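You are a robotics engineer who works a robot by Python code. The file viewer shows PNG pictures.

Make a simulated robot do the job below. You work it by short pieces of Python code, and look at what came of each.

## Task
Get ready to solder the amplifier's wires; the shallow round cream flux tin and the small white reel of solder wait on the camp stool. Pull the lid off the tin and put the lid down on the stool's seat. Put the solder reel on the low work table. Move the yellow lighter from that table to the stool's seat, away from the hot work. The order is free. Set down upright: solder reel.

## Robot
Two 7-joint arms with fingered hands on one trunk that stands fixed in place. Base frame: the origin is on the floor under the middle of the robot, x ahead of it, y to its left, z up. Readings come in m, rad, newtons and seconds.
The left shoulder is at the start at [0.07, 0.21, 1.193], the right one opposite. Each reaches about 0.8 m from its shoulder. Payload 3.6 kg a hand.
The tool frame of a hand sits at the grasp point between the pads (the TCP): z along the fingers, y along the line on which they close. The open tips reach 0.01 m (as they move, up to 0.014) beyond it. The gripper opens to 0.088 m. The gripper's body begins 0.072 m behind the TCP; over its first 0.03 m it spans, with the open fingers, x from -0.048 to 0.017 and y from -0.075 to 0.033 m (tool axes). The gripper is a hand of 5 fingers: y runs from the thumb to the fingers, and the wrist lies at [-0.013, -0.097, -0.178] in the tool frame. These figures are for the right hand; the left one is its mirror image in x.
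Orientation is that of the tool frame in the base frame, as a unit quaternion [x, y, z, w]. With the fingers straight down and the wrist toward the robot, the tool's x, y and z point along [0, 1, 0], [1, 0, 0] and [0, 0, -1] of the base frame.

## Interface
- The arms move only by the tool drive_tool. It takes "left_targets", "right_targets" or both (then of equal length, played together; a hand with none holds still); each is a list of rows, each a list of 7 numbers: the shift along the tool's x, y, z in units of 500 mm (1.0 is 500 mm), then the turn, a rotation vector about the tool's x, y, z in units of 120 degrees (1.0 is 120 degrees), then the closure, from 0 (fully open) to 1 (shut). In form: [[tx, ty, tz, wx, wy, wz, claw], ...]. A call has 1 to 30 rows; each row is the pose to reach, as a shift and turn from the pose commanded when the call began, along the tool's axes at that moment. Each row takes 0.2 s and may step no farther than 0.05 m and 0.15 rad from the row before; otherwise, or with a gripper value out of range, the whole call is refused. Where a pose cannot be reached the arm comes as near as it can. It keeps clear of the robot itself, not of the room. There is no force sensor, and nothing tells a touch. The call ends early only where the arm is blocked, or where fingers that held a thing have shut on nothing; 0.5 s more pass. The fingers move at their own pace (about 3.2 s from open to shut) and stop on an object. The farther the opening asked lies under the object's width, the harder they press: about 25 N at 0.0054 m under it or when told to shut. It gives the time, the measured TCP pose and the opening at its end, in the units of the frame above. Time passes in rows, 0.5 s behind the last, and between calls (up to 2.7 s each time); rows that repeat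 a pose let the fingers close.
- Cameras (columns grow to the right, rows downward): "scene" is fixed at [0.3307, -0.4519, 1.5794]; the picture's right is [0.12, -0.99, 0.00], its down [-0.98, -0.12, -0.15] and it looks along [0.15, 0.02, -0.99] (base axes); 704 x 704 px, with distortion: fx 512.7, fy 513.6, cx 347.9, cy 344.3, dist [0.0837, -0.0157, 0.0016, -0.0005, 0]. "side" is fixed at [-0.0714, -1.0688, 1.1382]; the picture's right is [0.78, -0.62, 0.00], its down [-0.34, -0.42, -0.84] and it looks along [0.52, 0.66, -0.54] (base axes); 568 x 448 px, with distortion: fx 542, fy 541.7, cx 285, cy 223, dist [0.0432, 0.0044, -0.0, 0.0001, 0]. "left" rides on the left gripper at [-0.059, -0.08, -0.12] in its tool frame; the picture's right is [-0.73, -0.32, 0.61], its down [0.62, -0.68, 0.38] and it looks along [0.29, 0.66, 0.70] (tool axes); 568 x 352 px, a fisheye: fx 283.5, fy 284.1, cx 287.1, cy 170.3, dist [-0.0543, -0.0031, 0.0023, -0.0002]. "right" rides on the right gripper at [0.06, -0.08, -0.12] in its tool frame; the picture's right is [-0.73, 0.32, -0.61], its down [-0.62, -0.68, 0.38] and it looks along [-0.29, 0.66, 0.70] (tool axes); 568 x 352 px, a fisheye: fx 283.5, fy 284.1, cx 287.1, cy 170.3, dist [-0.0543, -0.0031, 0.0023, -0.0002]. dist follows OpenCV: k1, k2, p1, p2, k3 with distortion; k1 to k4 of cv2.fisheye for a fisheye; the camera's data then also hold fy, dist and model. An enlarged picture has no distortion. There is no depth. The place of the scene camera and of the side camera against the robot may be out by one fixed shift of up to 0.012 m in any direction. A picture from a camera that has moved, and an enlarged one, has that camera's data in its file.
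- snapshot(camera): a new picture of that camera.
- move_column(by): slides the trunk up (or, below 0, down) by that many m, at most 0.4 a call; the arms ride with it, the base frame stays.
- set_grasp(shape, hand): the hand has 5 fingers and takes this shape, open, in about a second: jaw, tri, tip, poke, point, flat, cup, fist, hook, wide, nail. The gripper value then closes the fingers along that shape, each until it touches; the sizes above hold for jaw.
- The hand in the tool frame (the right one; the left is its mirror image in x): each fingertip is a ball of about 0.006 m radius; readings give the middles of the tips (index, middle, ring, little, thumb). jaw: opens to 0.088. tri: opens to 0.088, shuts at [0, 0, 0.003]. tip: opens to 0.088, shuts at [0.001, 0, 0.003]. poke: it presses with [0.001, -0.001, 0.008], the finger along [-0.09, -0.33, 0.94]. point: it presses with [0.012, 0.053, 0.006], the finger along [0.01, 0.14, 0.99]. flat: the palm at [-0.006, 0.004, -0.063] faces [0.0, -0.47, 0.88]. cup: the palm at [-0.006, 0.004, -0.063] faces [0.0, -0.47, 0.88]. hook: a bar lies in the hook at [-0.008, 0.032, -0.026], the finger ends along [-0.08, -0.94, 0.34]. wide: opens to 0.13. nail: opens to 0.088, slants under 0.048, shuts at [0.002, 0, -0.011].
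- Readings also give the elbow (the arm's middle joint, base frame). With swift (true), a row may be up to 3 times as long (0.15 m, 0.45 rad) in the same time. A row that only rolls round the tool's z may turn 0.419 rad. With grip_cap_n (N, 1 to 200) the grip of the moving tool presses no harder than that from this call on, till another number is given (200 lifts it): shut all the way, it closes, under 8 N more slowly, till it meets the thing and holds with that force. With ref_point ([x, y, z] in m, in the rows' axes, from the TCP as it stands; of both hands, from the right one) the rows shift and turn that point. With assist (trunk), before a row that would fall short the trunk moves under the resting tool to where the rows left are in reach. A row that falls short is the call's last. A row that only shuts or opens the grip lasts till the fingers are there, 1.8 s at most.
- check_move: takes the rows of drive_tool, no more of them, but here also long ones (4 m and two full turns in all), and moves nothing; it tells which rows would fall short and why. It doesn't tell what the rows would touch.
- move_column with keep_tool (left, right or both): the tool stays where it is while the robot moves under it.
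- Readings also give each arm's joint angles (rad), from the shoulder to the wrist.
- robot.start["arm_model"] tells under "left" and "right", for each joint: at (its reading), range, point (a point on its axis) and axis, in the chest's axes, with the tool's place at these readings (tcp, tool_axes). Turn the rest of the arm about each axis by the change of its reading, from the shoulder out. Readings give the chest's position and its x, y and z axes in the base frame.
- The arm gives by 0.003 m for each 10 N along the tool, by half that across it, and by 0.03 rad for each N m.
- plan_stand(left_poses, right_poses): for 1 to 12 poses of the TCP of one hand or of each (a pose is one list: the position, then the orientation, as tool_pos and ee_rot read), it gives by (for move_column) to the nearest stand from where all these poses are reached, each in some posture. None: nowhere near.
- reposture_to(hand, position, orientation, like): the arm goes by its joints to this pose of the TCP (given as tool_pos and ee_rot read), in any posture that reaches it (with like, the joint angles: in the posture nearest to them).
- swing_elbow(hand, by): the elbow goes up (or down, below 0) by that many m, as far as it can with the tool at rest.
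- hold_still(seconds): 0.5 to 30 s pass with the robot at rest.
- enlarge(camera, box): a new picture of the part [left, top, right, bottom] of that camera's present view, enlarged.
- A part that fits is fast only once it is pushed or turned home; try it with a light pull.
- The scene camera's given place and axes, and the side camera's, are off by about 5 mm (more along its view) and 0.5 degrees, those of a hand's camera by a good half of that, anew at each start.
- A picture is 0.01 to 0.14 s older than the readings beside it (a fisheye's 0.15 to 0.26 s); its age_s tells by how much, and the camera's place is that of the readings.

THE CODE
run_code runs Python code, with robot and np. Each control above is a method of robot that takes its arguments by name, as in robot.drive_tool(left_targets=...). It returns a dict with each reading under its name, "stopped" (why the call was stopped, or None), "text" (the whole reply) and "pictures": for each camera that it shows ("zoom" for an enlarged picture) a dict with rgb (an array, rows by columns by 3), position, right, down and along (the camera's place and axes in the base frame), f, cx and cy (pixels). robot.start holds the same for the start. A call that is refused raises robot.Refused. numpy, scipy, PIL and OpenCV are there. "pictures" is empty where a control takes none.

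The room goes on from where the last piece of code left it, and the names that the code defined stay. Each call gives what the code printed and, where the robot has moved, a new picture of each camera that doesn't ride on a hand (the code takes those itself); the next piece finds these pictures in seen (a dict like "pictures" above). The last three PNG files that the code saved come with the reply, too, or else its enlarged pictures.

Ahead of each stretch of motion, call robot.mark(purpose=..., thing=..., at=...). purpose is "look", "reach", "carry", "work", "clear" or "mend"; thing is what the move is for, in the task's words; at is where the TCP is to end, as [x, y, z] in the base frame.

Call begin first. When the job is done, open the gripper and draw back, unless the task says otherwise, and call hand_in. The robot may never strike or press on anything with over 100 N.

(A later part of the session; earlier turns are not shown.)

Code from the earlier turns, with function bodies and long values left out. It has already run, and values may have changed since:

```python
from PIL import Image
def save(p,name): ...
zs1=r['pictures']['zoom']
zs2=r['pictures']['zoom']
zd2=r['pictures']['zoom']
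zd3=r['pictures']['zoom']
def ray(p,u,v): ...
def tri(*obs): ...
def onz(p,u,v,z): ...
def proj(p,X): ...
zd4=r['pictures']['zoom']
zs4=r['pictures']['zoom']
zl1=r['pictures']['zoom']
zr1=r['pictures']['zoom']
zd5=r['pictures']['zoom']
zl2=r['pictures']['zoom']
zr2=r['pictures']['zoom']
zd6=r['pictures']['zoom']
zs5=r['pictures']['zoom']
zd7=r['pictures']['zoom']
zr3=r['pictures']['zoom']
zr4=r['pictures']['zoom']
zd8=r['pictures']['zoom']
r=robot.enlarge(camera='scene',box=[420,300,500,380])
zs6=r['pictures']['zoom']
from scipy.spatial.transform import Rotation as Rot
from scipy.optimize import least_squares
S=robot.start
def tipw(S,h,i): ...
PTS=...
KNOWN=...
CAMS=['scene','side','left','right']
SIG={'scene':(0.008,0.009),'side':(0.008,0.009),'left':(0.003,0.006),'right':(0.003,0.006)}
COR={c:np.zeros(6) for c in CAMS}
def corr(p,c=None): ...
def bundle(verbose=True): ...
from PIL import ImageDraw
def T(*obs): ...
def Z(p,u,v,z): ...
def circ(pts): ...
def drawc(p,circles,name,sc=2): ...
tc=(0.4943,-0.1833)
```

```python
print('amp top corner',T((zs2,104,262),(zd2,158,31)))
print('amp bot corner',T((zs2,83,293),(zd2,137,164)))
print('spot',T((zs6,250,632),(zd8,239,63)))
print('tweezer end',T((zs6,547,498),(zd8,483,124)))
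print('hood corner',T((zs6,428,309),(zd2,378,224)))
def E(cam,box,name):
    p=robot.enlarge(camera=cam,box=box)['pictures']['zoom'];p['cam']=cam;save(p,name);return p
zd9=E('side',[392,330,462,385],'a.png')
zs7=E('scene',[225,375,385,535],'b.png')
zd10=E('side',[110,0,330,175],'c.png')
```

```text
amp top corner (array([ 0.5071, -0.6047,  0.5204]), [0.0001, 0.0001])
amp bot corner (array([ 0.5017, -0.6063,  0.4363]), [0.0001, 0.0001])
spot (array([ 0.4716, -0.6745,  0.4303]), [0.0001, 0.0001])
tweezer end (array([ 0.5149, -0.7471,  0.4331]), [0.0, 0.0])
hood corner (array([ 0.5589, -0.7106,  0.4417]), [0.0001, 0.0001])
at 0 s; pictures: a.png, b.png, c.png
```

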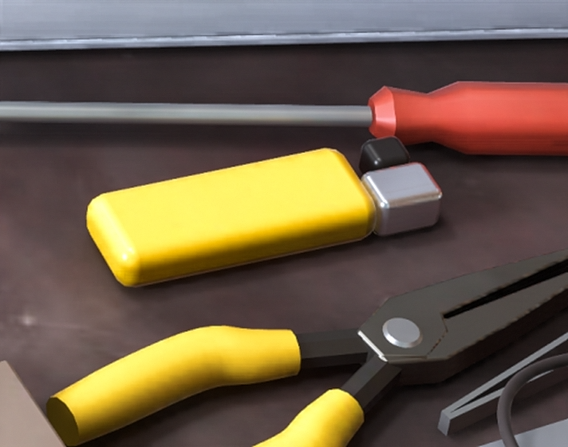

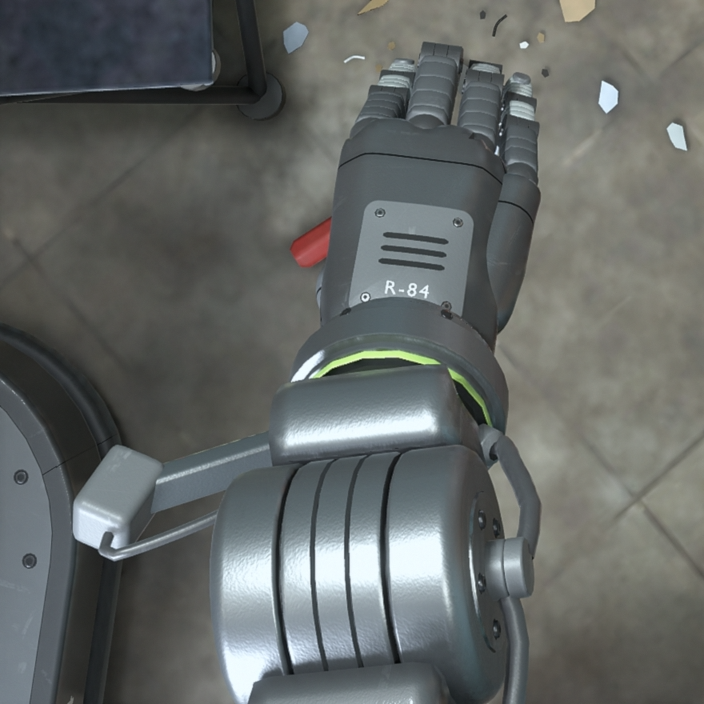

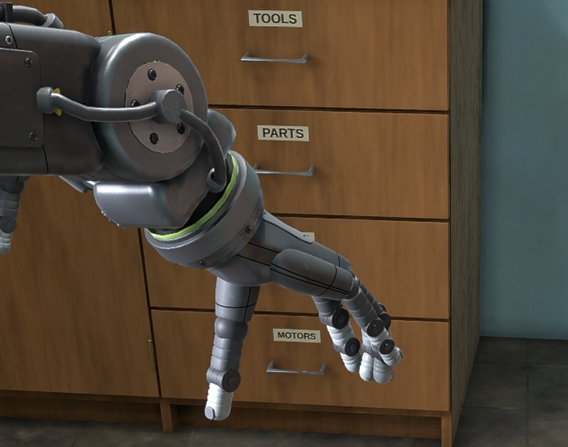

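```python
zl3=E('left',[170,100,370,330],'a.png')
zr5=E('right',[210,100,410,330],'b.png')
def ontool(p,u,v,S,h,x):
    o,d=ray(corr(p),u,v);R=Rot.from_quat(S[h+'_ee_rot']).inv();o=R.apply(o-np.array(S[h+'_tool_pos']));d=R.apply(d)
    return (o+d*(x-o[0])/d[0]).round(4)
print(ontool(zd4,152,310,S,'right',-0.005))
for uv in [(75,510),(120,447),(163,462),(125,550)]: print('cam',ontool(zs7,*uv,S,'right',0.06),Z(zs7,*uv,0.7824+0.135)-S['right_tool_pos'])
for uv in [(213,560),(505,560),(535,565)]: print('wrist',Z(zs7,*uv,0.7824+0.178)-S['right_tool_pos'])
for uv in [(293,365),(510,410)]: print('ring',Z(zs7,*uv,0.7824+0.12)-S['right_tool_pos'])
```

```text
[-0.005  -0.0434 -0.0155]
cam [ 0.06   -0.08   -0.2215] [-0.0925  0.0752  0.135 ]
cam [ 0.06   -0.07   -0.1659] [-0.0736  0.0649  0.135 ]
cam [ 0.06   -0.083  -0.0787] [-0.0763  0.0521  0.135 ]
cam [ 0.06   -0.1025 -0.1306] [-0.1018  0.0593  0.135 ]
wrist [-0.0948  0.029   0.178 ]
wrist [-0.0856 -0.0487  0.178 ]
wrist [-0.086  -0.0568  0.178 ]
ring [-0.0459  0.0199  0.12  ]
ring [-0.0512 -0.0455  0.12  ]
at 0 s; pictures: a.png, b.png
```

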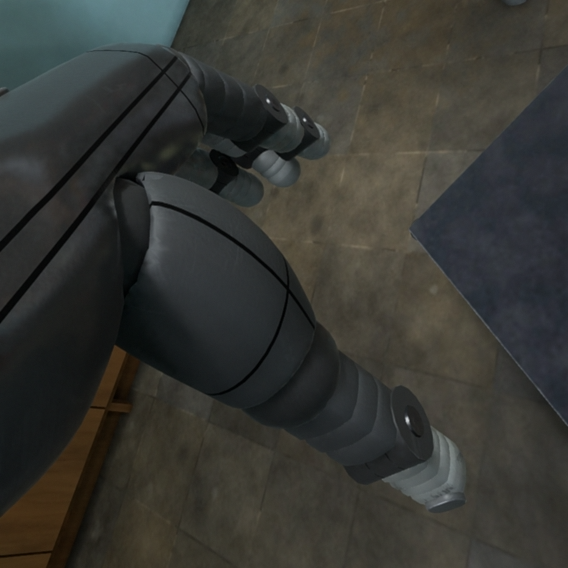

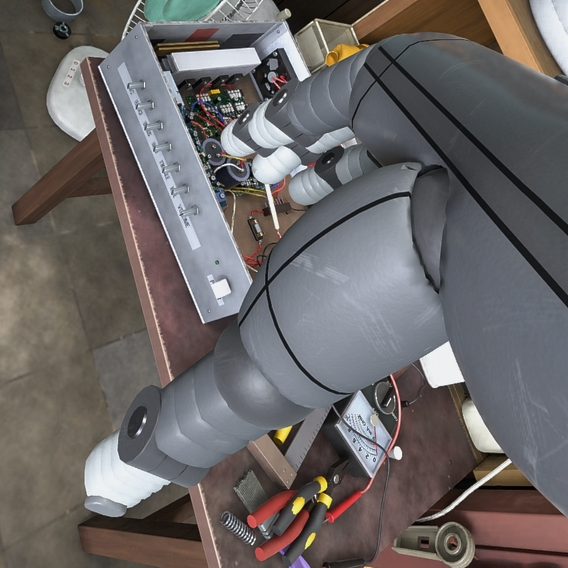

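```python
def totool(X,S,h): return Rot.from_quat(S[h+'_ee_rot']).inv().apply(np.array(X)-S[h+'_tool_pos']).round(4)
for n,o in {'iPIP':[(zs4,426,238),(zl3,270,101)],'iDIP':[(zs4,460,218),(zl3,306.5,122)],'tIP':[(zs4,373,558),(zl3,413,421)]}.items():
    X,e=T(*o);print(n,totool(X,S,'left'),e)
for n,uv,x in [('iPIP',(374,184),0.0),('iDIP',(398,241),0.0),('tIP',(152,310),-0.0065),('tMCP',(154,205),0.001),('tCMC',(168,105),0.002),('iMCP',(335,130),0.008),('lPIP',(443,202),-0.045),('lDIP',(467,240),-0.043),('lMCP',(397,122),-0.04),('palmheel',(105,92),-0.01)]:
    print(n,ontool(zd4,*uv,S,'right',x))
for n,uv,x in [('ringlow',(158,258),-0.005),('ringlow2',(145,238),-0.005),('blk',(100,205),-0.0),('blk',(128,228),-0.035)]:
    print(n,ontool(zd10,*uv,S,'right',x))
AM=S['arm_model']
def fk(h,q,chest):
    m=AM[h];R=np.eye(3);t=np.zeros(3);pts=[]
    for i in range(7):
        p=np.array(m['point'][i]);a=np.array(m['axis'][i]);a=a/np.linalg.norm(a)
        pts.append(R@p+t+chest)
        Ri=Rot.from_rotvec(a*(q[i]-m['at'][i])).as_matrix()
        t=t+R@(p-Ri@p);R=R@Ri
    return R@np.array(m['tcp'])+t+chest, R@np.array(m['tool_axes']).T, pts
def ik(h,pos,Rm,cz,q0=None):
    m=AM[h];lo,hi=np.array(m['range']).T;chest=np.array([0.0014,-0.002,cz])
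    q0=np.clip(np.array(m['at'] if q0 is None else q0),lo+0.03,hi-0.03)
    def f(q):
        p,R,_=fk(h,q,chest)
        return np.r_[(p-pos)*100,Rot.from_matrix(R@Rm.T).as_rotvec()*30,0.05*(q-q0),0.05*((q-(lo+hi)/2)/((hi-lo)/2))**4]
    s=least_squares(f,q0,bounds=(lo+0.02,hi-0.02));p,R,pts=fk(h,s.x,chest)
    return s.x.round(2),round(np.linalg.norm(p-pos),4),round(Rot.from_matrix(R@Rm.T).magnitude(),3),pts[3].round(3)
R_DOWN=np.array([[0,1,0],[1,0,0],[0,0,-1.]]).T
def ori(yaw,lean=0,pitch=0):
    # yaw: heading of tool y; lean>0: wrist leans toward tool -x ; pitch>0: fingers lower than the thumb
    return (Rot.from_euler('z',yaw,degrees=True)*Rot.from_matrix(R_DOWN)*Rot.from_euler('x',pitch,degrees=True)*Rot.from_euler('y',lean,degrees=True)).as_matrix()
print(ori(0,20)@[0,0,-1],ori(0,0,10)@[0,1,0])
for cz in (0.9,0.8,0.7):
  print(cz)
  for yaw,lean in [(-23.5,0),(-90,0),(-100,0),(-100,10),(-113,10),(-113,20)]:
    print(yaw,lean,ik('right',np.array([0.521,-0.684,0.44]),ori(yaw,lean),cz))
```

```text
iPIP [-0.0119  0.037  -0.0288] [0.0003, 0.0003]
iDIP [-0.0095  0.0446 -0.0076] [0.0001, 0.0001]
tIP [-0.0053 -0.0453 -0.0111] [0.0004, 0.0004]
iPIP [ 0.      0.0368 -0.0311]
iDIP [ 0.      0.0445 -0.0108]
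tIP [-0.0065 -0.0442 -0.0162]
tMCP [ 0.001  -0.0364 -0.0434]
tCMC [ 0.002  -0.0286 -0.0706]
iMCP [ 0.008   0.0293 -0.0473]
lPIP [-0.045   0.0301 -0.042 ]
lDIP [-0.043   0.0394 -0.0272]
lMCP [-0.04    0.019  -0.0669]
palmheel [-0.01   -0.0539 -0.0839]
ringlow [-0.005  -0.0791 -0.0967]
ringlow2 [-0.005  -0.085  -0.1088]
blk [ 0.     -0.1049 -0.129 ]
blk [-0.035  -0.1076 -0.127 ]
[ 0.         -0.34202014  0.93969262] [ 0.98480775  0.         -0.17364818]
0.9
-23.5 0 (array([ 0.76,  0.8 , -0.29,  0.19,  1.28, -0.56, -0.68]), np.float64(0.031), 0.044, array([ 0.243, -0.424,  0.761]))
-90 0 (array([ 0.87,  0.64, -0.14,  0.19, -0.12, -0.83,  1.28]), np.float64(0.0351), 0.052, array([ 0.278, -0.391,  0.762]))
-100 0 (array([ 0.88,  0.62, -0.06,  0.19, -0.24, -0.93,  1.44]), np.float64(0.0432), 0.069, array([ 0.282, -0.388,  0.764]))
-100 10 (array([ 0.85,  0.64, -0.1 ,  0.19, -0.16, -0.79,  1.54]), np.float64(0.0273), 0.037, array([ 0.276, -0.391,  0.758]))
-113 10 (array([ 0.87,  0.62, -0.11,  0.19, -0.21, -0.93,  1.75]), np.float64(0.0381), 0.058, array([ 0.282, -0.386,  0.761]))
-113 20 (array([ 0.83,  0.62, -0.08,  0.19, -0.27, -0.79,  1.9 ]), np.float64(0.0227), 0.029, array([ 0.276, -0.386,  0.753]))
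0.8
-23.5 0 (array([ 0.88,  0.83,  0.15,  0.3 ,  0.71, -0.83, -0.59]), np.float64(0.0001), 0.0, array([ 0.246, -0.44 ,  0.693]))
-90 0 (array([ 1.05,  0.7 , -0.24,  0.2 , -0.04, -1.  ,  1.16]), np.float64(0.0039), 0.007, array([ 0.293, -0.402,  0.707]))
-100 0 (array([ 1.07,  0.69, -0.3 ,  0.19, -0.04, -1.1 ,  1.34]), np.float64(0.0129), 0.024, array([ 0.297, -0.398,  0.708]))
-100 10 (array([ 0.84,  0.7 , -0.03,  0.49, -0.11, -1.11,  1.37]), np.float64(0.0), 0.0, array([ 0.265, -0.409,  0.667]))
-113 10 (array([ 1.05,  0.67, -0.24,  0.2 , -0.12, -1.1 ,  1.64]), np.float64(0.0066), 0.012, array([ 0.297, -0.396,  0.705]))
-113 20 (array([ 0.74,  0.67,  0.06,  0.64, -0.21, -1.16,  1.69]), np.float64(0.0), 0.0, array([ 0.253, -0.403,  0.643]))
0.7
-23.5 0 (array([-1.13,  2.07,  0.16,  0.84,  2.84, -0.45, -0.49]), np.float64(0.0062), 0.009, array([ 0.22 , -0.477,  0.74 ]))
-90 0 (array([ 0.95,  0.76, -0.02,  0.68, -0.1 , -1.39,  1.01]), np.float64(0.0), 0.0, array([ 0.269, -0.421,  0.594]))
-100 0 (array([ 1.11,  0.73, -0.1 ,  0.45, -0.19, -1.38,  1.18]), np.float64(0.0), 0.0, array([ 0.291, -0.412,  0.623]))
-100 10 (array([ 0.88,  0.95, -0.45,  0.83,  0.33, -1.39,  1.46]), np.float64(0.0), 0.0, array([ 0.232, -0.453,  0.601]))
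-113 10 (array([ 1.01,  0.58,  0.42,  0.63, -0.65, -1.39,  1.32]), np.float64(0.0), 0.0, array([ 0.297, -0.389,  0.591]))
-113 20 (array([ 0.79,  0.58,  0.4 ,  0.93, -0.46, -1.39,  1.39]), np.float64(0.0), 0.0, array([ 0.267, -0.389,  0.544]))
at 0 s; pictures: none, as the robot has not moved
```

```python
robot.mark(purpose='reach',thing='lid of the flux tin',at=[0.497,-0.172,0.365])
S1=robot.set_grasp(shape='wide',hand='left');print(S1['text'])
zl4=E('left',[130,80,380,352],'a.png')
zs8=E('scene',[20,320,140,440],'b.png')
```

```text
clock: 0.9
left_tool_pos: [0.3422, -0.0582, 0.7787]
left_ee_rot: [0.707, 0.708, 0.0, 0.0]
left_opening: 0.1191
left_shape: wide
left_fingertips: [[-0.0051, 0.0683, -0.0079], [0.0091, 0.0683, -0.0089], [0.0236, 0.0668, -0.0109], [0.0369, 0.0607, -0.0267], [0.0005, -0.0709, -0.0121]]
left_joint angles: [-0.168, -0.117, -0.822, 1.932, -0.637, -1.403, 0.705]
left_elbow: [0.0372, 0.1552, 0.8912]
right_tool_pos: [0.3238, -0.4112, 0.7827]
right_ee_rot: [0.707, 0.707, 0.0, -0.002]
right_opening: 0.0878
right_shape: jaw
right_fingertips: [[0.0045, 0.0492, 0.002], [-0.0089, 0.0495, 0.0029], [-0.023, 0.0498, 0.0006], [-0.0356, 0.0482, -0.0169], [0.0001, -0.0509, 0.0005]]
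right_joint angles: [-0.85, 0.897, 0.367, 2.091, 0.698, -0.698, 0.307]
right_elbow: [-0.048, -0.4575, 1.0485]
trunk travel left (down, up): [-0.728, 0.212]
chest position: [0.0014, -0.002, 1.1923]
chest axes: [[1.0, 0.0, -0.0006], [0.0, 1.0, 0.0018], [0.0006, -0.0018, 1.0]]
at 1 s; pictures: scene, side, a.png, b.png
```

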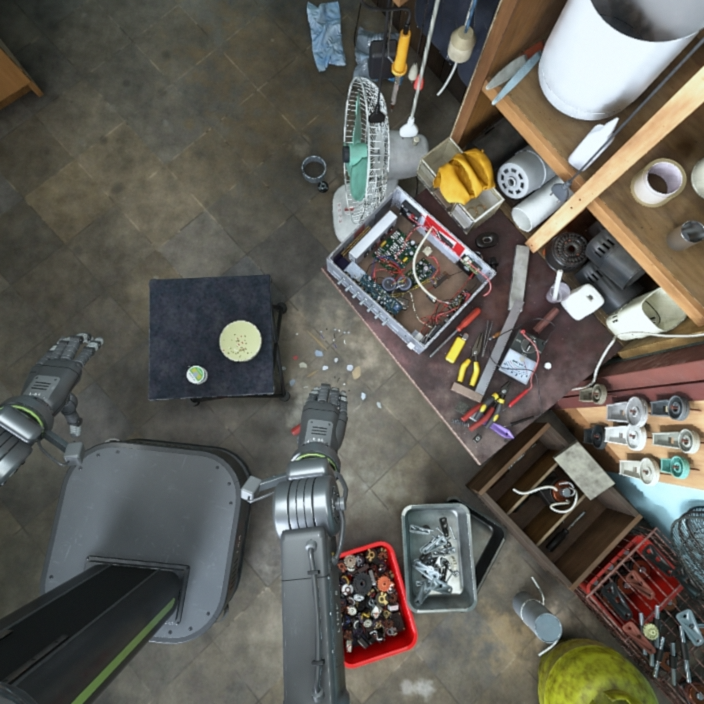

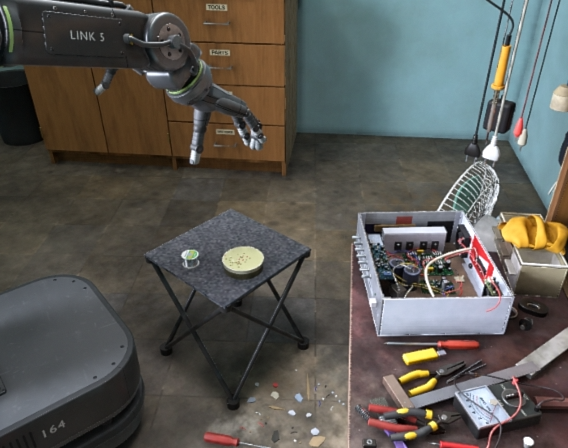

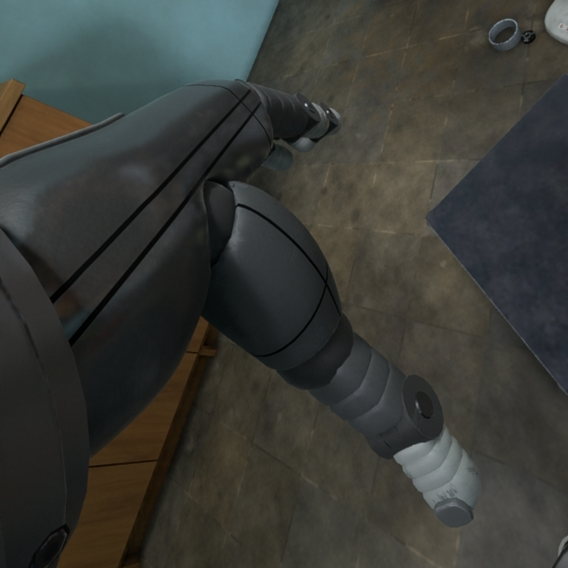

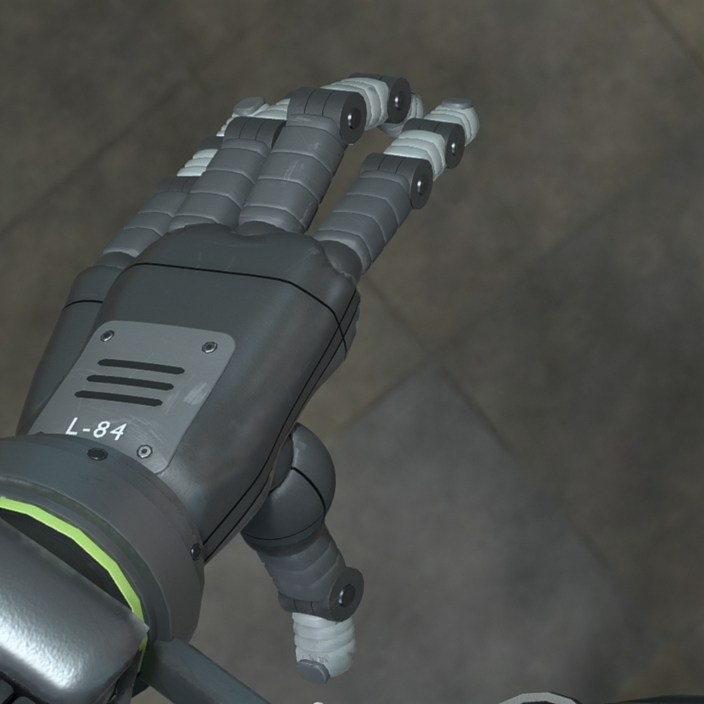

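```python
r=robot.enlarge(camera='left',box=[215,115,285,185]);zl5=r['pictures']['zoom'];zl5['cam']='left';save(zl5,'a.png');print(r['text'])
for n,o in {'iPIP':[(zs8,421,187),(zl4,306,105)],'iDIP':[(zs8,455,146),(zl4,329,111)],'tIP':[(zs8,346,594),(zl4,423,404)]}.items():
    X,e=T(*o);print(n,totool(X,S1,'left'),e)
print(ontool(zs8,352,118,S1,'left',0.0),ontool(zs8,400,101,S1,'left',0.002))
print(ontool(zs4,370,166,S,'left',0.0),ontool(zs4,413,172,S,'left',0.002))
```

```text
7.47 times; it has an f, cx and cy of its own
iPIP [-0.0092  0.0494 -0.0299] [0.0002, 0.0002]
iDIP [-0.0071  0.0628 -0.0106] [0.0009, 0.0009]
tIP [-0.0042 -0.0551 -0.0194] [0.0005, 0.0005]
[ 0.      0.0626 -0.053 ] [ 0.002   0.0711 -0.0273]
[ 0.      0.0527 -0.0397] [ 0.002   0.0547 -0.0136]
at 1 s; pictures: a.png
```

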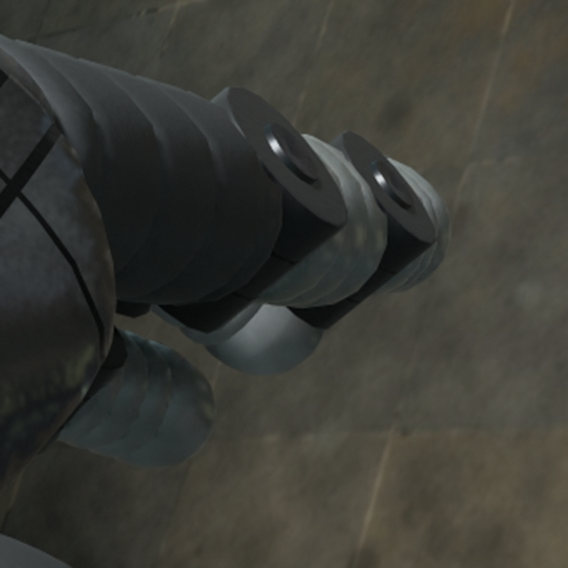

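```python
TC=np.array([0.4944,-0.1833]);ZS=0.342
def Lpose(psi,z):
    R=ori(psi-180,-4,0);p=np.r_[TC,z]-R@np.array([0.012,0.005,0]);return p,R
def Rpose(psi,back=0.0,z=0.3505):
    R=ori(psi,0,-10);u=np.array([np.cos(np.radians(psi)),np.sin(np.radians(psi)),0])
    tip=np.r_[TC,z]-u*(0.0542+back);return tip-R@np.array([-0.006,0.089,-0.017]),R
for cz in (0.792,0.76,0.73):
    for psi in (70,80,90,100):
        a=ik('left',*Lpose(psi,0.362),cz);b=ik('right',*Rpose(psi),cz)
        print(cz,psi,a[0],a[1],a[2],'|',b[0],b[1],b[2],b[3])
def pl(p,R): return list(map(float,p))+list(map(float,Rot.from_matrix(R).as_quat()))
for psi in (80,90,100):
    print(psi,robot.plan_stand(left_poses=[pl(*Lpose(psi,0.362))],right_poses=[pl(*Rpose(psi))])['text'])
```

```text
0.792 70 [ 1.07 -0.38 -1.54  0.27  1.93 -1.09 -1.49] 0.0098 0.02 | [ 0.13  0.66 -0.14  1.28  1.53 -1.24 -1.52] 0.0 0.0 [ 0.13  -0.396  0.554]
0.792 80 [ 0.91 -0.38 -0.82  0.39  1.11 -1.12 -1.29] 0.0001 0.0 | [ 0.35  0.65 -0.28  1.02  1.57 -1.37 -1.72] 0.0 0.0 [ 0.183 -0.39   0.569]
0.792 90 [ 0.73 -0.35 -0.62  0.69  0.78 -1.15 -1.05] 0.0 0.0 | [ 0.69  0.66 -0.79  0.66  1.87 -1.39 -1.99] 0.0 0.0 [ 0.249 -0.383  0.61 ]
0.792 100 [ 0.66 -0.29 -0.7   0.85  0.72 -1.09 -0.79] 0.0 0.0 | [ 1.06  0.53 -2.    0.34  2.84 -1.39 -2.33] 0.0115 0.031 [ 0.306 -0.344  0.646]
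0.76 70 [ 1.1  -0.38 -1.41  0.3   1.8  -1.15 -1.43] 0.0011 0.002 | [ 0.11  0.73 -0.14  1.39  1.56 -1.24 -1.43] 0.0 0.0 [ 0.124 -0.412  0.534]
0.76 80 [ 0.82 -0.36 -0.64  0.65  0.87 -1.28 -1.17] 0.0 0.0 | [ 0.33  0.72 -0.3   1.16  1.62 -1.37 -1.62] 0.0 0.0 [ 0.173 -0.407  0.547]
0.76 90 [ 0.74 -0.3  -0.7   0.84  0.82 -1.23 -0.93] 0.0 0.0 | [ 0.66  0.75 -0.76  0.86  1.87 -1.39 -1.86] 0.0 0.0 [ 0.233 -0.405  0.586]
0.76 100 [ 0.68 -0.26 -0.74  0.97  0.74 -1.17 -0.7 ] 0.0 0.0 | [ 1.14  0.6  -2.04  0.45  2.84 -1.39 -2.28] 0.0035 0.011 [ 0.309 -0.361  0.637]
0.73 70 [ 0.94 -0.38 -0.66  0.55  0.97 -1.39 -1.31] 0.0 0.0 | [ 0.09  0.79 -0.14  1.49  1.59 -1.24 -1.35] 0.0 0.0 [ 0.12  -0.426  0.516]
0.73 80 [ 0.84 -0.3  -0.72  0.79  0.94 -1.34 -1.06] 0.0 0.0 | [ 0.32  0.79 -0.31  1.26  1.66 -1.37 -1.54] 0.0 0.0 [ 0.168 -0.421  0.528]
0.73 90 [ 0.77 -0.26 -0.75  0.95  0.87 -1.28 -0.84] 0.0 0.0 | [ 0.66  0.82 -0.77  0.99  1.9  -1.39 -1.77] 0.0 0.0 [ 0.224 -0.422  0.567]
0.73 100 [ 0.71 -0.23 -0.78  1.07  0.77 -1.23 -0.62] 0.0 0.0 | [ 1.15  0.7  -1.8   0.61  2.6  -1.39 -2.16] 0.0001 0.0 [ 0.299 -0.386  0.622]
80 by: -0.6
90 by: -0.7
100 by: -0.7
at 1 s; pictures: scene, side
```

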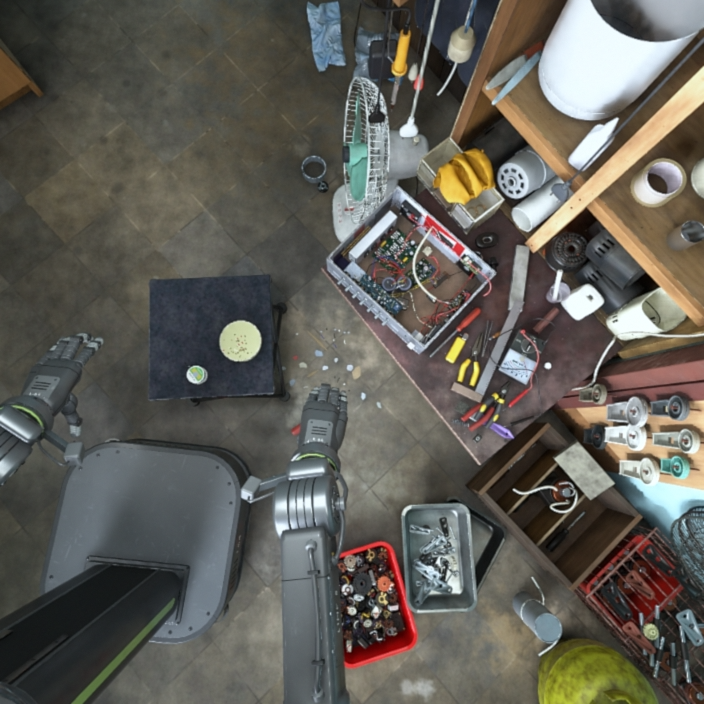

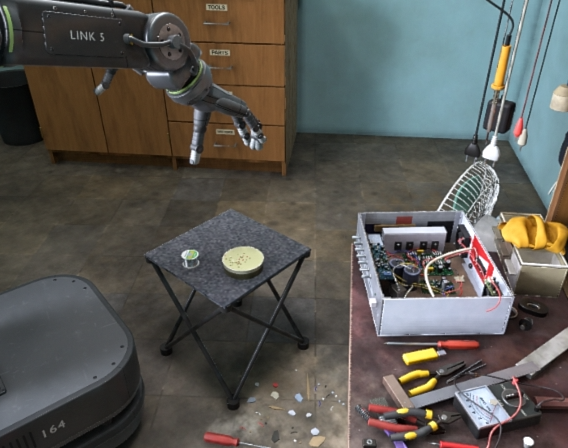

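```python
def LidPose(psi,z,lean=4,pitch=0):
    R=ori(psi,lean,pitch);p=np.r_[TC,z]-R@np.array([-0.013,0.005,0]);return p,R
def PushPose(A,yaw,back=0.0,z=0.3505,pitch=-10):
    R=ori(yaw,0,pitch);u=np.array([np.cos(np.radians(A)),np.sin(np.radians(A)),0])
    tip=np.r_[TC,z]+u*(0.0542+back);return tip-R@np.array([0.006,0.089,-0.017]),R
for cz in (0.792,0.76):
    for psi in (60,70,80,90):
        b=ik('right',*LidPose(psi,0.362),cz);print(cz,psi,'R',b)
        for yaw in (-65,-80,-95):
            a=ik('left',*PushPose(psi,yaw),cz);print('     L',yaw,a[0],a[1],a[2])
for psi in (60,70,80,90):
    print(psi,robot.plan_stand(right_poses=[pl(*LidPose(psi,0.362))])['text'],[robot.plan_stand(left_poses=[pl(*PushPose(psi,y))])['text'] for y in (-65,-80,-95)])
print(robot.plan_stand(right_poses=[pl([0.528,-0.689,0.44],ori(-25,0,0))])['text'],robot.plan_stand(right_poses=[pl([0.521,-0.684,0.44],ori(-105,10,3))])['text'])
```

```text
0.792 60 R (array([ 0.3 ,  0.57, -0.44,  1.57,  1.11, -1.17, -0.75]), np.float64(0.0), 0.0, array([ 0.175, -0.366,  0.548]))
     L -65 [ 0.35  0.09 -0.67  1.32  0.78 -0.86 -0.71] 0.0 0.0
     L -80 [ 0.45 -0.04 -0.46  1.08  0.91 -1.09 -1.19] 0.0 0.0
     L -95 [ 0.69 -0.16 -0.29  0.62  0.92 -1.24 -1.61] 0.0 0.0
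0.792 70 R (array([ 0.37,  0.58, -0.48,  1.49,  1.22, -1.24, -0.94]), np.float64(0.0), 0.0, array([ 0.191, -0.366,  0.556]))
     L -65 [ 0.33  0.12 -0.69  1.37  0.77 -0.86 -0.68] 0.0 0.0
     L -80 [ 0.42 -0.01 -0.48  1.13  0.92 -1.1  -1.17] 0.0 0.0
     L -95 [ 0.63 -0.12 -0.35  0.73  0.96 -1.26 -1.56] 0.0 0.0
0.792 80 R (array([ 0.45,  0.58, -0.55,  1.4 ,  1.31, -1.31, -1.11]), np.float64(0.0), 0.0, array([ 0.208, -0.366,  0.565]))
     L -65 [ 0.31  0.15 -0.71  1.41  0.77 -0.85 -0.65] 0.0 0.0
     L -80 [ 0.39  0.02 -0.5   1.19  0.92 -1.1  -1.14] 0.0 0.0
     L -95 [ 0.59 -0.08 -0.4   0.82  0.99 -1.26 -1.51] 0.0 0.0
0.792 90 R (array([ 0.54,  0.58, -0.64,  1.31,  1.4 , -1.37, -1.28]), np.float64(0.0), 0.0, array([ 0.227, -0.365,  0.577]))
     L -65 [ 0.3   0.18 -0.74  1.45  0.76 -0.84 -0.61] 0.0 0.0
     L -80 [ 0.36  0.04 -0.52  1.24  0.92 -1.09 -1.12] 0.0 0.0
     L -95 [ 0.55 -0.06 -0.44  0.9   1.01 -1.26 -1.47] 0.0 0.0
0.76 60 R (array([ 0.34,  0.63, -0.46,  1.66,  1.14, -1.2 , -0.66]), np.float64(0.0), 0.0, array([ 0.18 , -0.38 ,  0.528]))
     L -65 [ 0.36  0.12 -0.68  1.44  0.75 -0.94 -0.61] 0.0 0.0
     L -80 [ 0.45  0.01 -0.51  1.21  0.92 -1.14 -1.07] 0.0 0.0
     L -95 [ 0.65 -0.08 -0.43  0.83  1.01 -1.29 -1.45] 0.0 0.0
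0.76 70 R (array([ 0.4 ,  0.63, -0.51,  1.58,  1.26, -1.26, -0.85]), np.float64(0.0), 0.0, array([ 0.195, -0.381,  0.536]))
     L -65 [ 0.34  0.15 -0.7   1.48  0.75 -0.94 -0.59] 0.0 0.0
     L -80 [ 0.43  0.04 -0.53  1.26  0.93 -1.14 -1.05] 0.0 0.0
     L -95 [ 0.62 -0.05 -0.46  0.91  1.03 -1.3  -1.41] 0.0 0.0
0.76 80 R (array([ 0.49,  0.64, -0.57,  1.49,  1.36, -1.33, -1.03]), np.float64(0.0), 0.0, array([ 0.212, -0.381,  0.546]))
     L -65 [ 0.33  0.17 -0.72  1.52  0.74 -0.93 -0.56] 0.0 0.0
     L -80 [ 0.4   0.06 -0.55  1.31  0.93 -1.14 -1.02] 0.0 0.0
     L -95 [ 0.58 -0.02 -0.49  0.99  1.05 -1.3  -1.38] 0.0 0.0
0.76 90 R (array([ 0.58,  0.64, -0.67,  1.4 ,  1.45, -1.39, -1.2 ]), np.float64(0.0), 0.0, array([ 0.23 , -0.379,  0.558]))
     L -65 [ 0.31  0.2  -0.74  1.56  0.73 -0.92 -0.52] 0.0 0.0
     L -80 [ 0.38  0.08 -0.56  1.36  0.93 -1.13 -1.  ] 0.0 0.0
     L -95 [ 0.55  0.01 -0.52  1.05  1.06 -1.29 -1.34] 0.0 0.0
60 by: -0.4 ['by: -0.5', 'by: -0.6', 'by: -0.7']
70 by: -0.4 ['by: -0.5', 'by: -0.5', 'by: -0.7']
80 by: -0.5 ['by: -0.5', 'by: -0.5', 'by: -0.7']
90 by: -0.5 ['by: -0.5', 'by: -0.5', 'by: -0.6']
by: None by: None
at 1 s; pictures: scene, side
```

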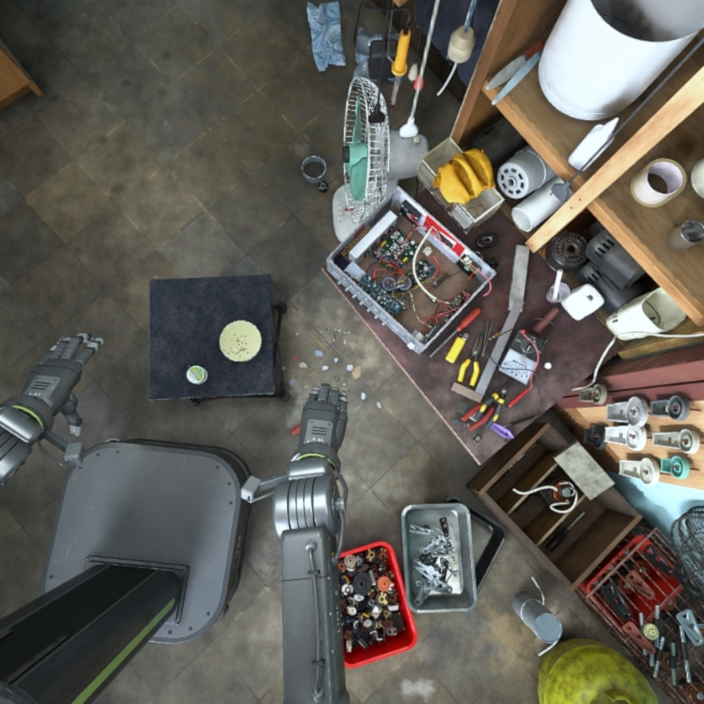

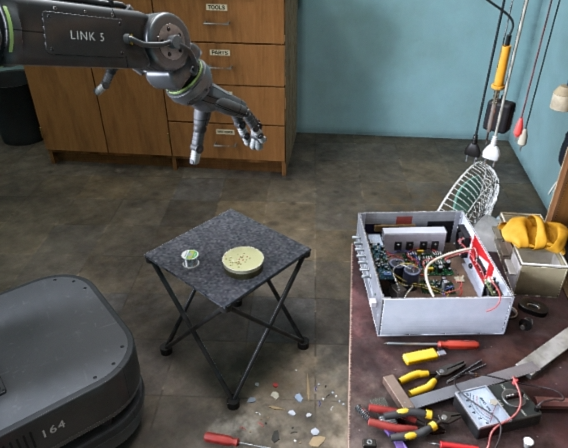

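```python
from scipy.spatial.transform import Slerp
ST=S1
def pose(h,s=None):
    s=ST if s is None else s
    return np.array(s[h+'_tool_pos']),Rot.from_quat(s[h+'_ee_rot']).as_matrix()
def row(base,p,R,c):
    p0,R0=base
    return [float(v) for v in np.r_[R0.T@(np.array(p)-p0)/0.5,Rot.from_matrix(R0.T@R).as_rotvec()/np.radians(120),c]]
def chk(left=None,right=None,dz=0,c=0):
    kw={}
    for h,ps in(('left',left),('right',right)):
        if ps: kw[h+'_targets']=[row(pose(h),np.array(p)+[0,0,dz],R,c) for p,R in ps]
    try: return robot.check_move(**kw)['text']
    except robot.Refused as e: return 'REFUSED '+str(e)
for dz in (0.4,0.45):
    print('dz',dz)
    print('lid',chk(right=[LidPose(80,0.362)],dz=dz))
    print('push',chk(left=[PushPose(80,-85)],dz=dz))
    print('both',chk(left=[PushPose(80,-85,back=0.1),PushPose(80,-85,back=-0.018)],right=[LidPose(80,0.362)]*2,dz=dz))
    print('both overlap',chk(left=[PushPose(80,-85,back=0.1),PushPose(80,-85,back=-0.08)],right=[LidPose(80,0.362)]*2,dz=dz))
    print('lighter len',chk(right=[([0.528,-0.689,0.44],ori(-25,0,0))],dz=dz))
    print('lighter cross',chk(right=[([0.521,-0.684,0.44],ori(-105,10,3))],dz=dz))
```

```text
dz 0.4
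lid every row is in reach
right fingertips at the last pose, as now bent (base frame): [[0.484, -0.136, 0.762], [0.497, -0.138, 0.76], [0.511, -0.14, 0.762], [0.525, -0.145, 0.777], [0.472, -0.235, 0.763]]
push every row is in reach
left fingertips at the last pose, as now bent (base frame): [[0.491, -0.112, 0.741], [0.505, -0.111, 0.742], [0.519, -0.108, 0.743], [0.532, -0.098, 0.757], [0.484, 0.027, 0.719]]
both every row is in reach
left fingertips at the last pose, as now bent (base frame): [[0.488, -0.13, 0.741], [0.502, -0.128, 0.742], [0.516, -0.126, 0.743], [0.529, -0.115, 0.757], [0.481, 0.009, 0.719]]
right fingertips at the last pose, as now bent (base frame): [[0.484, -0.136, 0.762], [0.497, -0.138, 0.76], [0.511, -0.14, 0.762], [0.525, -0.145, 0.777], [0.472, -0.235, 0.763]]
both overlap every row is in reach
left fingertips at the last pose, as now bent (base frame): [[0.477, -0.191, 0.741], [0.491, -0.189, 0.742], [0.505, -0.187, 0.743], [0.518, -0.176, 0.757], [0.47, -0.052, 0.719]]
right fingertips at the last pose, as now bent (base frame): [[0.484, -0.136, 0.762], [0.497, -0.138, 0.76], [0.511, -0.14, 0.762], [0.525, -0.145, 0.777], [0.472, -0.235, 0.763]]
lighter len right hand would fall short: row 1 (row 1: the arm is stretched; short by 0.003 m and 0.0 rad; another posture of the arm reaches the last pose; with assist the robot looks for a place from which the rows are in reach)
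right fingertips at the last pose, as now bent (base frame): [[0.574, -0.704, 0.841], [0.569, -0.718, 0.84], [0.563, -0.73, 0.843], [0.556, -0.741, 0.859], [0.482, -0.667, 0.842]]
lighter cross every row is in reach
right fingertips at the last pose, as now bent (base frame): [[0.513, -0.732, 0.839], [0.5, -0.729, 0.836], [0.486, -0.726, 0.836], [0.471, -0.72, 0.85], [0.534, -0.635, 0.844]]
dz 0.45
lid every row is in reach
right fingertips at the last pose, as now bent (base frame): [[0.484, -0.136, 0.812], [0.497, -0.138, 0.81], [0.511, -0.14, 0.812], [0.525, -0.145, 0.827], [0.471, -0.235, 0.813]]
push every row is in reach
left fingertips at the last pose, as now bent (base frame): [[0.491, -0.112, 0.791], [0.505, -0.111, 0.792], [0.519, -0.108, 0.793], [0.532, -0.098, 0.807], [0.484, 0.027, 0.769]]
both every row is in reach
left fingertips at the last pose, as now bent (base frame): [[0.488, -0.13, 0.791], [0.502, -0.128, 0.792], [0.516, -0.126, 0.793], [0.529, -0.115, 0.807], [0.481, 0.009, 0.769]]
right fingertips at the last pose, as now bent (base frame): [[0.484, -0.136, 0.812], [0.497, -0.138, 0.81], [0.511, -0.14, 0.812], [0.525, -0.145, 0.827], [0.471, -0.235, 0.813]]
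both overlap every row is in reach
left fingertips at the last pose, as now bent (base frame): [[0.477, -0.191, 0.791], [0.491, -0.189, 0.792], [0.505, -0.187, 0.793], [0.518, -0.176, 0.807], [0.47, -0.052, 0.769]]
right fingertips at the last pose, as now bent (base frame): [[0.484, -0.136, 0.812], [0.497, -0.138, 0.81], [0.511, -0.14, 0.812], [0.525, -0.145, 0.827], [0.471, -0.235, 0.813]]
lighter len every row is in reach
right fingertips at the last pose, as now bent (base frame): [[0.574, -0.704, 0.891], [0.569, -0.717, 0.89], [0.563, -0.73, 0.893], [0.556, -0.741, 0.909], [0.482, -0.667, 0.892]]
lighter cross every row is in reach
right fingertips at the last pose, as now bent (base frame): [[0.513, -0.732, 0.889], [0.5, -0.729, 0.886], [0.486, -0.725, 0.886], [0.471, -0.72, 0.9], [0.534, -0.635, 0.894]]
at 1 s; pictures: scene, side
```

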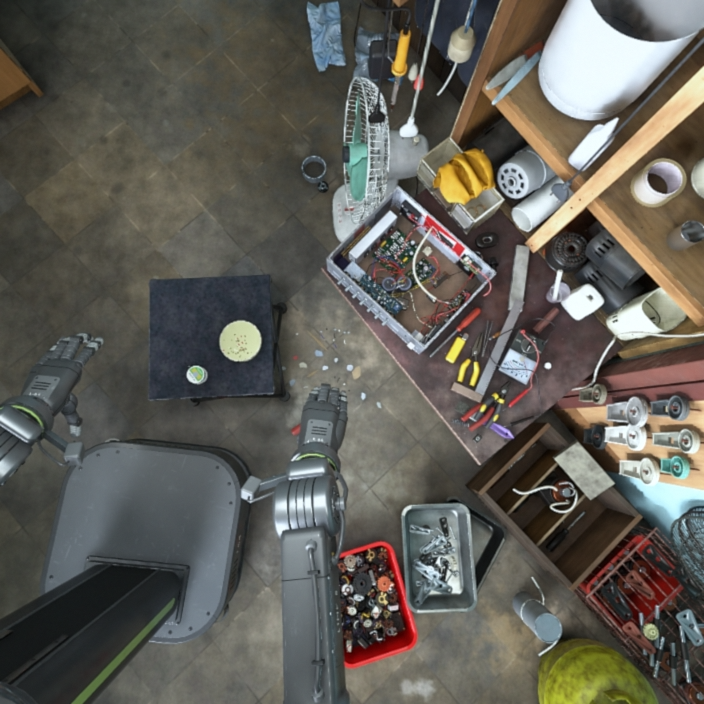

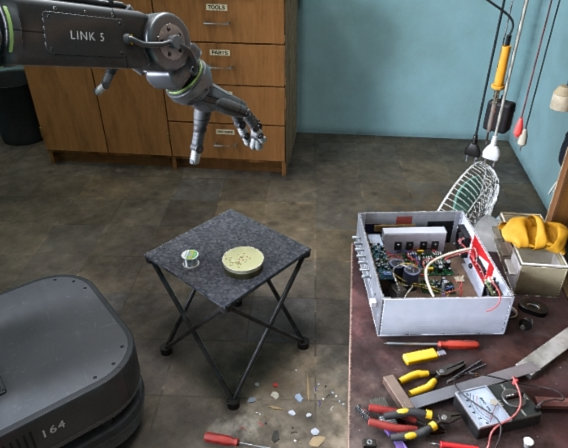

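```python
robot.mark(purpose='reach',thing='flux tin and its lid',at=[0.481,-0.186,0.362])
ST=robot.set_grasp(shape='flat',hand='left')
ST=robot.set_grasp(shape='wide',hand='right');print(ST['text']);S2=ST
zd11=E('side',[170,90,290,180],'a.png')
zs9=E('scene',[10,300,150,440],'b.png')
```

```text
clock: 2.8
left_tool_pos: [0.3422, -0.0582, 0.7786]
left_ee_rot: [0.707, 0.708, 0.0, 0.0]
left_opening: 0.0806
left_shape: flat
left_fingertips: [[-0.0102, 0.0797, -0.0195], [0.0093, 0.0889, -0.0165], [0.0267, 0.0819, -0.02], [0.0453, 0.0658, -0.0315], [-0.0336, 0.0475, -0.039]]
left_joint angles: [-0.168, -0.117, -0.822, 1.932, -0.637, -1.403, 0.705]
left_elbow: [0.0372, 0.1552, 0.8912]
right_tool_pos: [0.3238, -0.4112, 0.7827]
right_ee_rot: [0.707, 0.707, 0.0, -0.002]
right_opening: 0.1196
right_shape: wide
right_fingertips: [[0.0055, 0.0668, -0.0075], [-0.0094, 0.0701, -0.01], [-0.023, 0.0695, -0.0132], [-0.0371, 0.0609, -0.026], [-0.0013, -0.0701, -0.0119]]
right_joint angles: [-0.852, 0.897, 0.367, 2.091, 0.698, -0.698, 0.305]
right_elbow: [-0.048, -0.4575, 1.0485]
trunk travel left (down, up): [-0.728, 0.212]
chest position: [0.0014, -0.002, 1.1923]
chest axes: [[1.0, 0.0, -0.0006], [0.0, 1.0, 0.0018], [0.0006, -0.0018, 1.0]]
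at 5 s; pictures: scene, side, a.png, b.png
```

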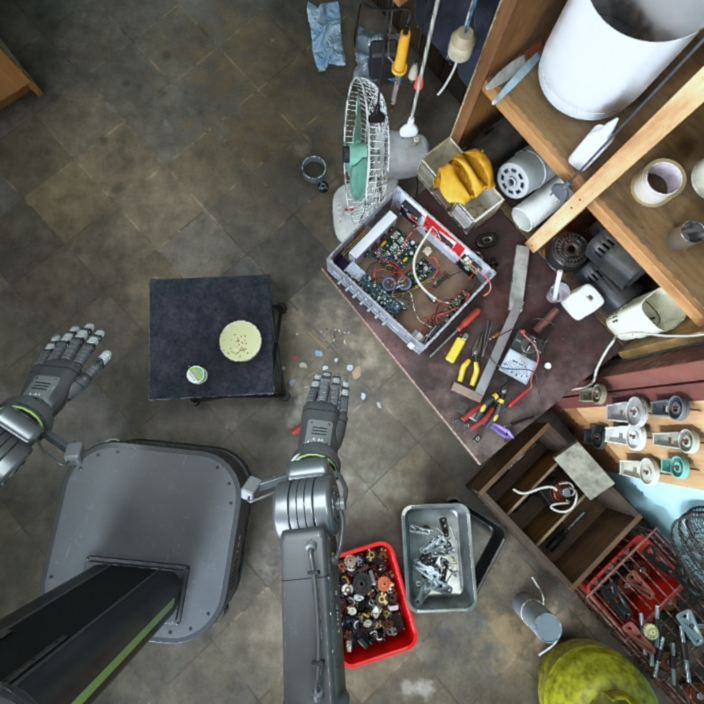

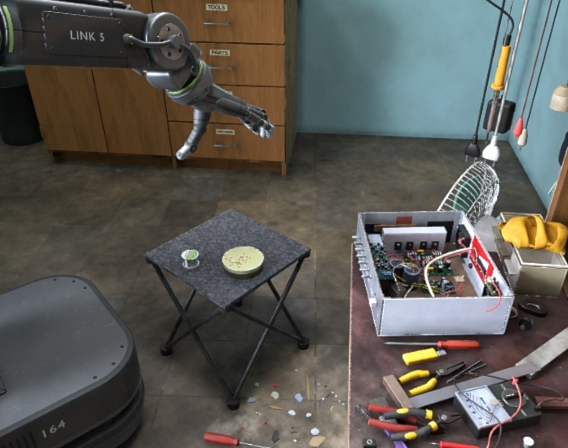

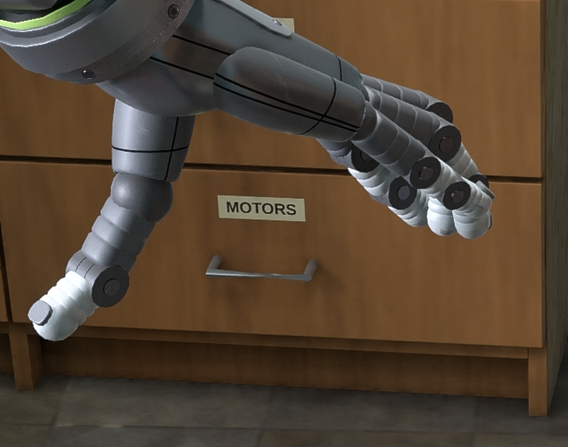

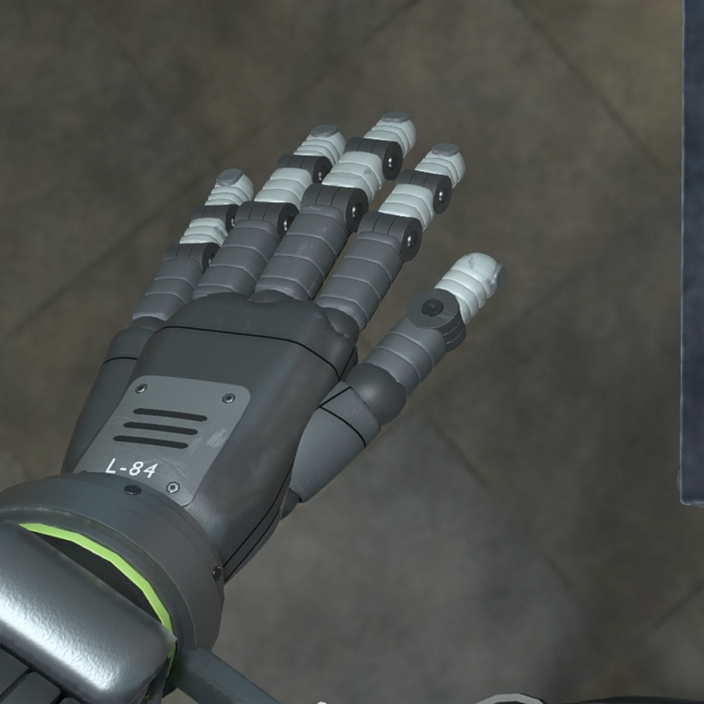

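```python
from scipy.interpolate import PchipInterpolator
def dense(start,wps,c0):
    # wps: list of (p,R,c); smooth path through them
    ps=np.array([start[0]]+[w[0] for w in wps],float);Rs=Rot.from_matrix(np.array([start[1]]+[w[1] for w in wps]));cs=[c0]+[w[2] for w in wps]
    d=[max(np.linalg.norm(ps[i+1]-ps[i])/0.045,(Rs[i].inv()*Rs[i+1]).magnitude()/0.135,1e-3) for i in range(len(wps))]
    d=[max(x,w[3]) if len(w)>3 else x for x,w in zip(d,wps)]
    t=np.r_[0,np.cumsum(d)];fp=PchipInterpolator(t,ps);fr=Slerp(t,Rs)
    return t[-1],lambda s:(fp(s*t[-1]),fr(min(s*t[-1],t[-1])).as_matrix(),float(np.interp(s*t[-1],t,cs)))
def ease(n):
    v=np.array([min(1,(i+1)/2.2,(n-i)/2.6) for i in range(n)]);return np.cumsum(v)/v.sum()
CL={'left':0.0,'right':0.0};CMD={'left':None,'right':None}
def plan(left=None,right=None,n=None):
    hs={h:w for h,w in(('left',left),('right',right)) if w}
    base={h:(CMD[h] or pose(h)) for h in hs}
    fs={h:dense(base[h],w,CL[h]) for h,w in hs.items()}
    n=n or int(np.ceil(max(f[0] for f in fs.values())+1.2))
    while True:
        ok=True;kw={}
        for h in hs:
            seq=[fs[h][1](s) for s in ease(n)];prev=base[h]
            for p,R,c in seq:
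                if np.linalg.norm(p-prev[0])>0.049 or Rot.from_matrix(prev[1].T@R).magnitude()>0.147: ok=False
                prev=(p,R)
            kw[h+'_targets']=[row(base[h],p,R,c) for p,R,c in seq]
        if ok: return kw,hs
        n+=1
def show(s=None,hs=('left','right')):
    s=ST if s is None else s
    print('t',s['clock'],'stopped',s['stopped'],'chest',s['chest position'])
    for h in hs:
        print(h,s[h+'_tool_pos'],s[h+'_ee_rot'],'open',s[h+'_opening'],'q',s[h+'_joint angles'],'elbow',s[h+'_elbow'])
        if CMD[h] is not None:
            p,R=pose(h,s);print('   err mm',((p-CMD[h][0])*1000).round(1),'rot',Rot.from_matrix(R@CMD[h][1].T).as_rotvec().round(3))
        print('   tips tool',s[h+'_fingertips']);print('   tips world',[tipw(s,h,i).round(4).tolist() for i in range(5)])
def go(left=None,right=None,n=None,check=False,**k):
    global ST
    kw,hs=plan(left,right,n)
    t=robot.check_move(**kw)['text']
    if check or not t.startswith('every row'):
        print('CHECK',len(list(kw.values())[0]),t);return False
    ST=robot.drive_tool(**kw,**k)
    for h,w in hs.items():
        CL[h]=w[-1][2];CMD[h]=(np.array(w[-1][0],float),w[-1][1])
    show(hs=tuple(hs))
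    if ST['stopped']:
        print(ST['text'])
        for h in hs: CMD[h]=None
    return not ST['stopped']
def U(a): return np.array([np.cos(np.radians(a)),np.sin(np.radians(a)),0])
PSI=84;AP=81
RL=ori(PSI,5,1);pL=np.r_[TC,0.41]-ori(PSI)@np.array([-0.012,0.005,0])
MT=np.array([0.0093,0.0889,-0.0165])
RP=ori(-90,0,-15);tipP=np.r_[TC,0.385]+U(AP)*(0.0542+0.05)
robot.mark(purpose='reach',thing='flux tin and its lid',at=[float(pL[0]),float(pL[1]),0.362])
dz=np.array([0,0,0.4])
if go(left=[(tipP-RP@MT+dz,RP,0)],right=[(pL+dz,RL,0.06)]):
    S3=ST
```

```text
t 8.6 stopped None chest [0.0036, -0.0002, 1.1905]
left [0.5037, 0.0034, 0.7447] [0.992, 0.0, -0.001, 0.129] open 0.0806 q [0.679, 0.332, -0.969, 1.117, 1.63, -0.981, -1.333] elbow [0.2705, 0.2857, 0.9685]
   err mm [ 2.3  2.2 -1.4] rot [ 0.003  0.002 -0.   ]
   tips tool [[-0.0108, 0.0813, -0.0202], [0.0093, 0.0889, -0.0165], [0.0267, 0.0819, -0.02], [0.0453, 0.0658, -0.0315], [-0.0336, 0.0475, -0.039]]
   tips world [[0.493, -0.07, 0.785], [0.5131, -0.0783, 0.7834], [0.5305, -0.0707, 0.7849], [0.5491, -0.0522, 0.7919], [0.4702, -0.0325, 0.7946]]
right [0.4828, -0.1868, 0.8105] [0.054, 0.998, -0.008, -0.043] open 0.1234 q [0.648, 0.742, -0.808, 1.496, 1.513, -1.272, -1.026] elbow [0.2313, -0.4016, 1.0129]
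   err mm [0.9 0.2 0.5] rot [-0.003 -0.002 -0.002]
   tips tool [[0.0051, 0.0677, -0.0088], [-0.0088, 0.0677, -0.0081], [-0.0229, 0.0676, -0.0109], [-0.0376, 0.0631, -0.0288], [0.0008, -0.0676, -0.0102]]
   tips world [[0.4858, -0.1189, 0.8183], [0.4995, -0.1204, 0.8164], [0.5137, -0.122, 0.818], [0.5293, -0.1278, 0.8347], [0.4757, -0.2538, 0.8221]]
at 9 s; pictures: scene, side
```

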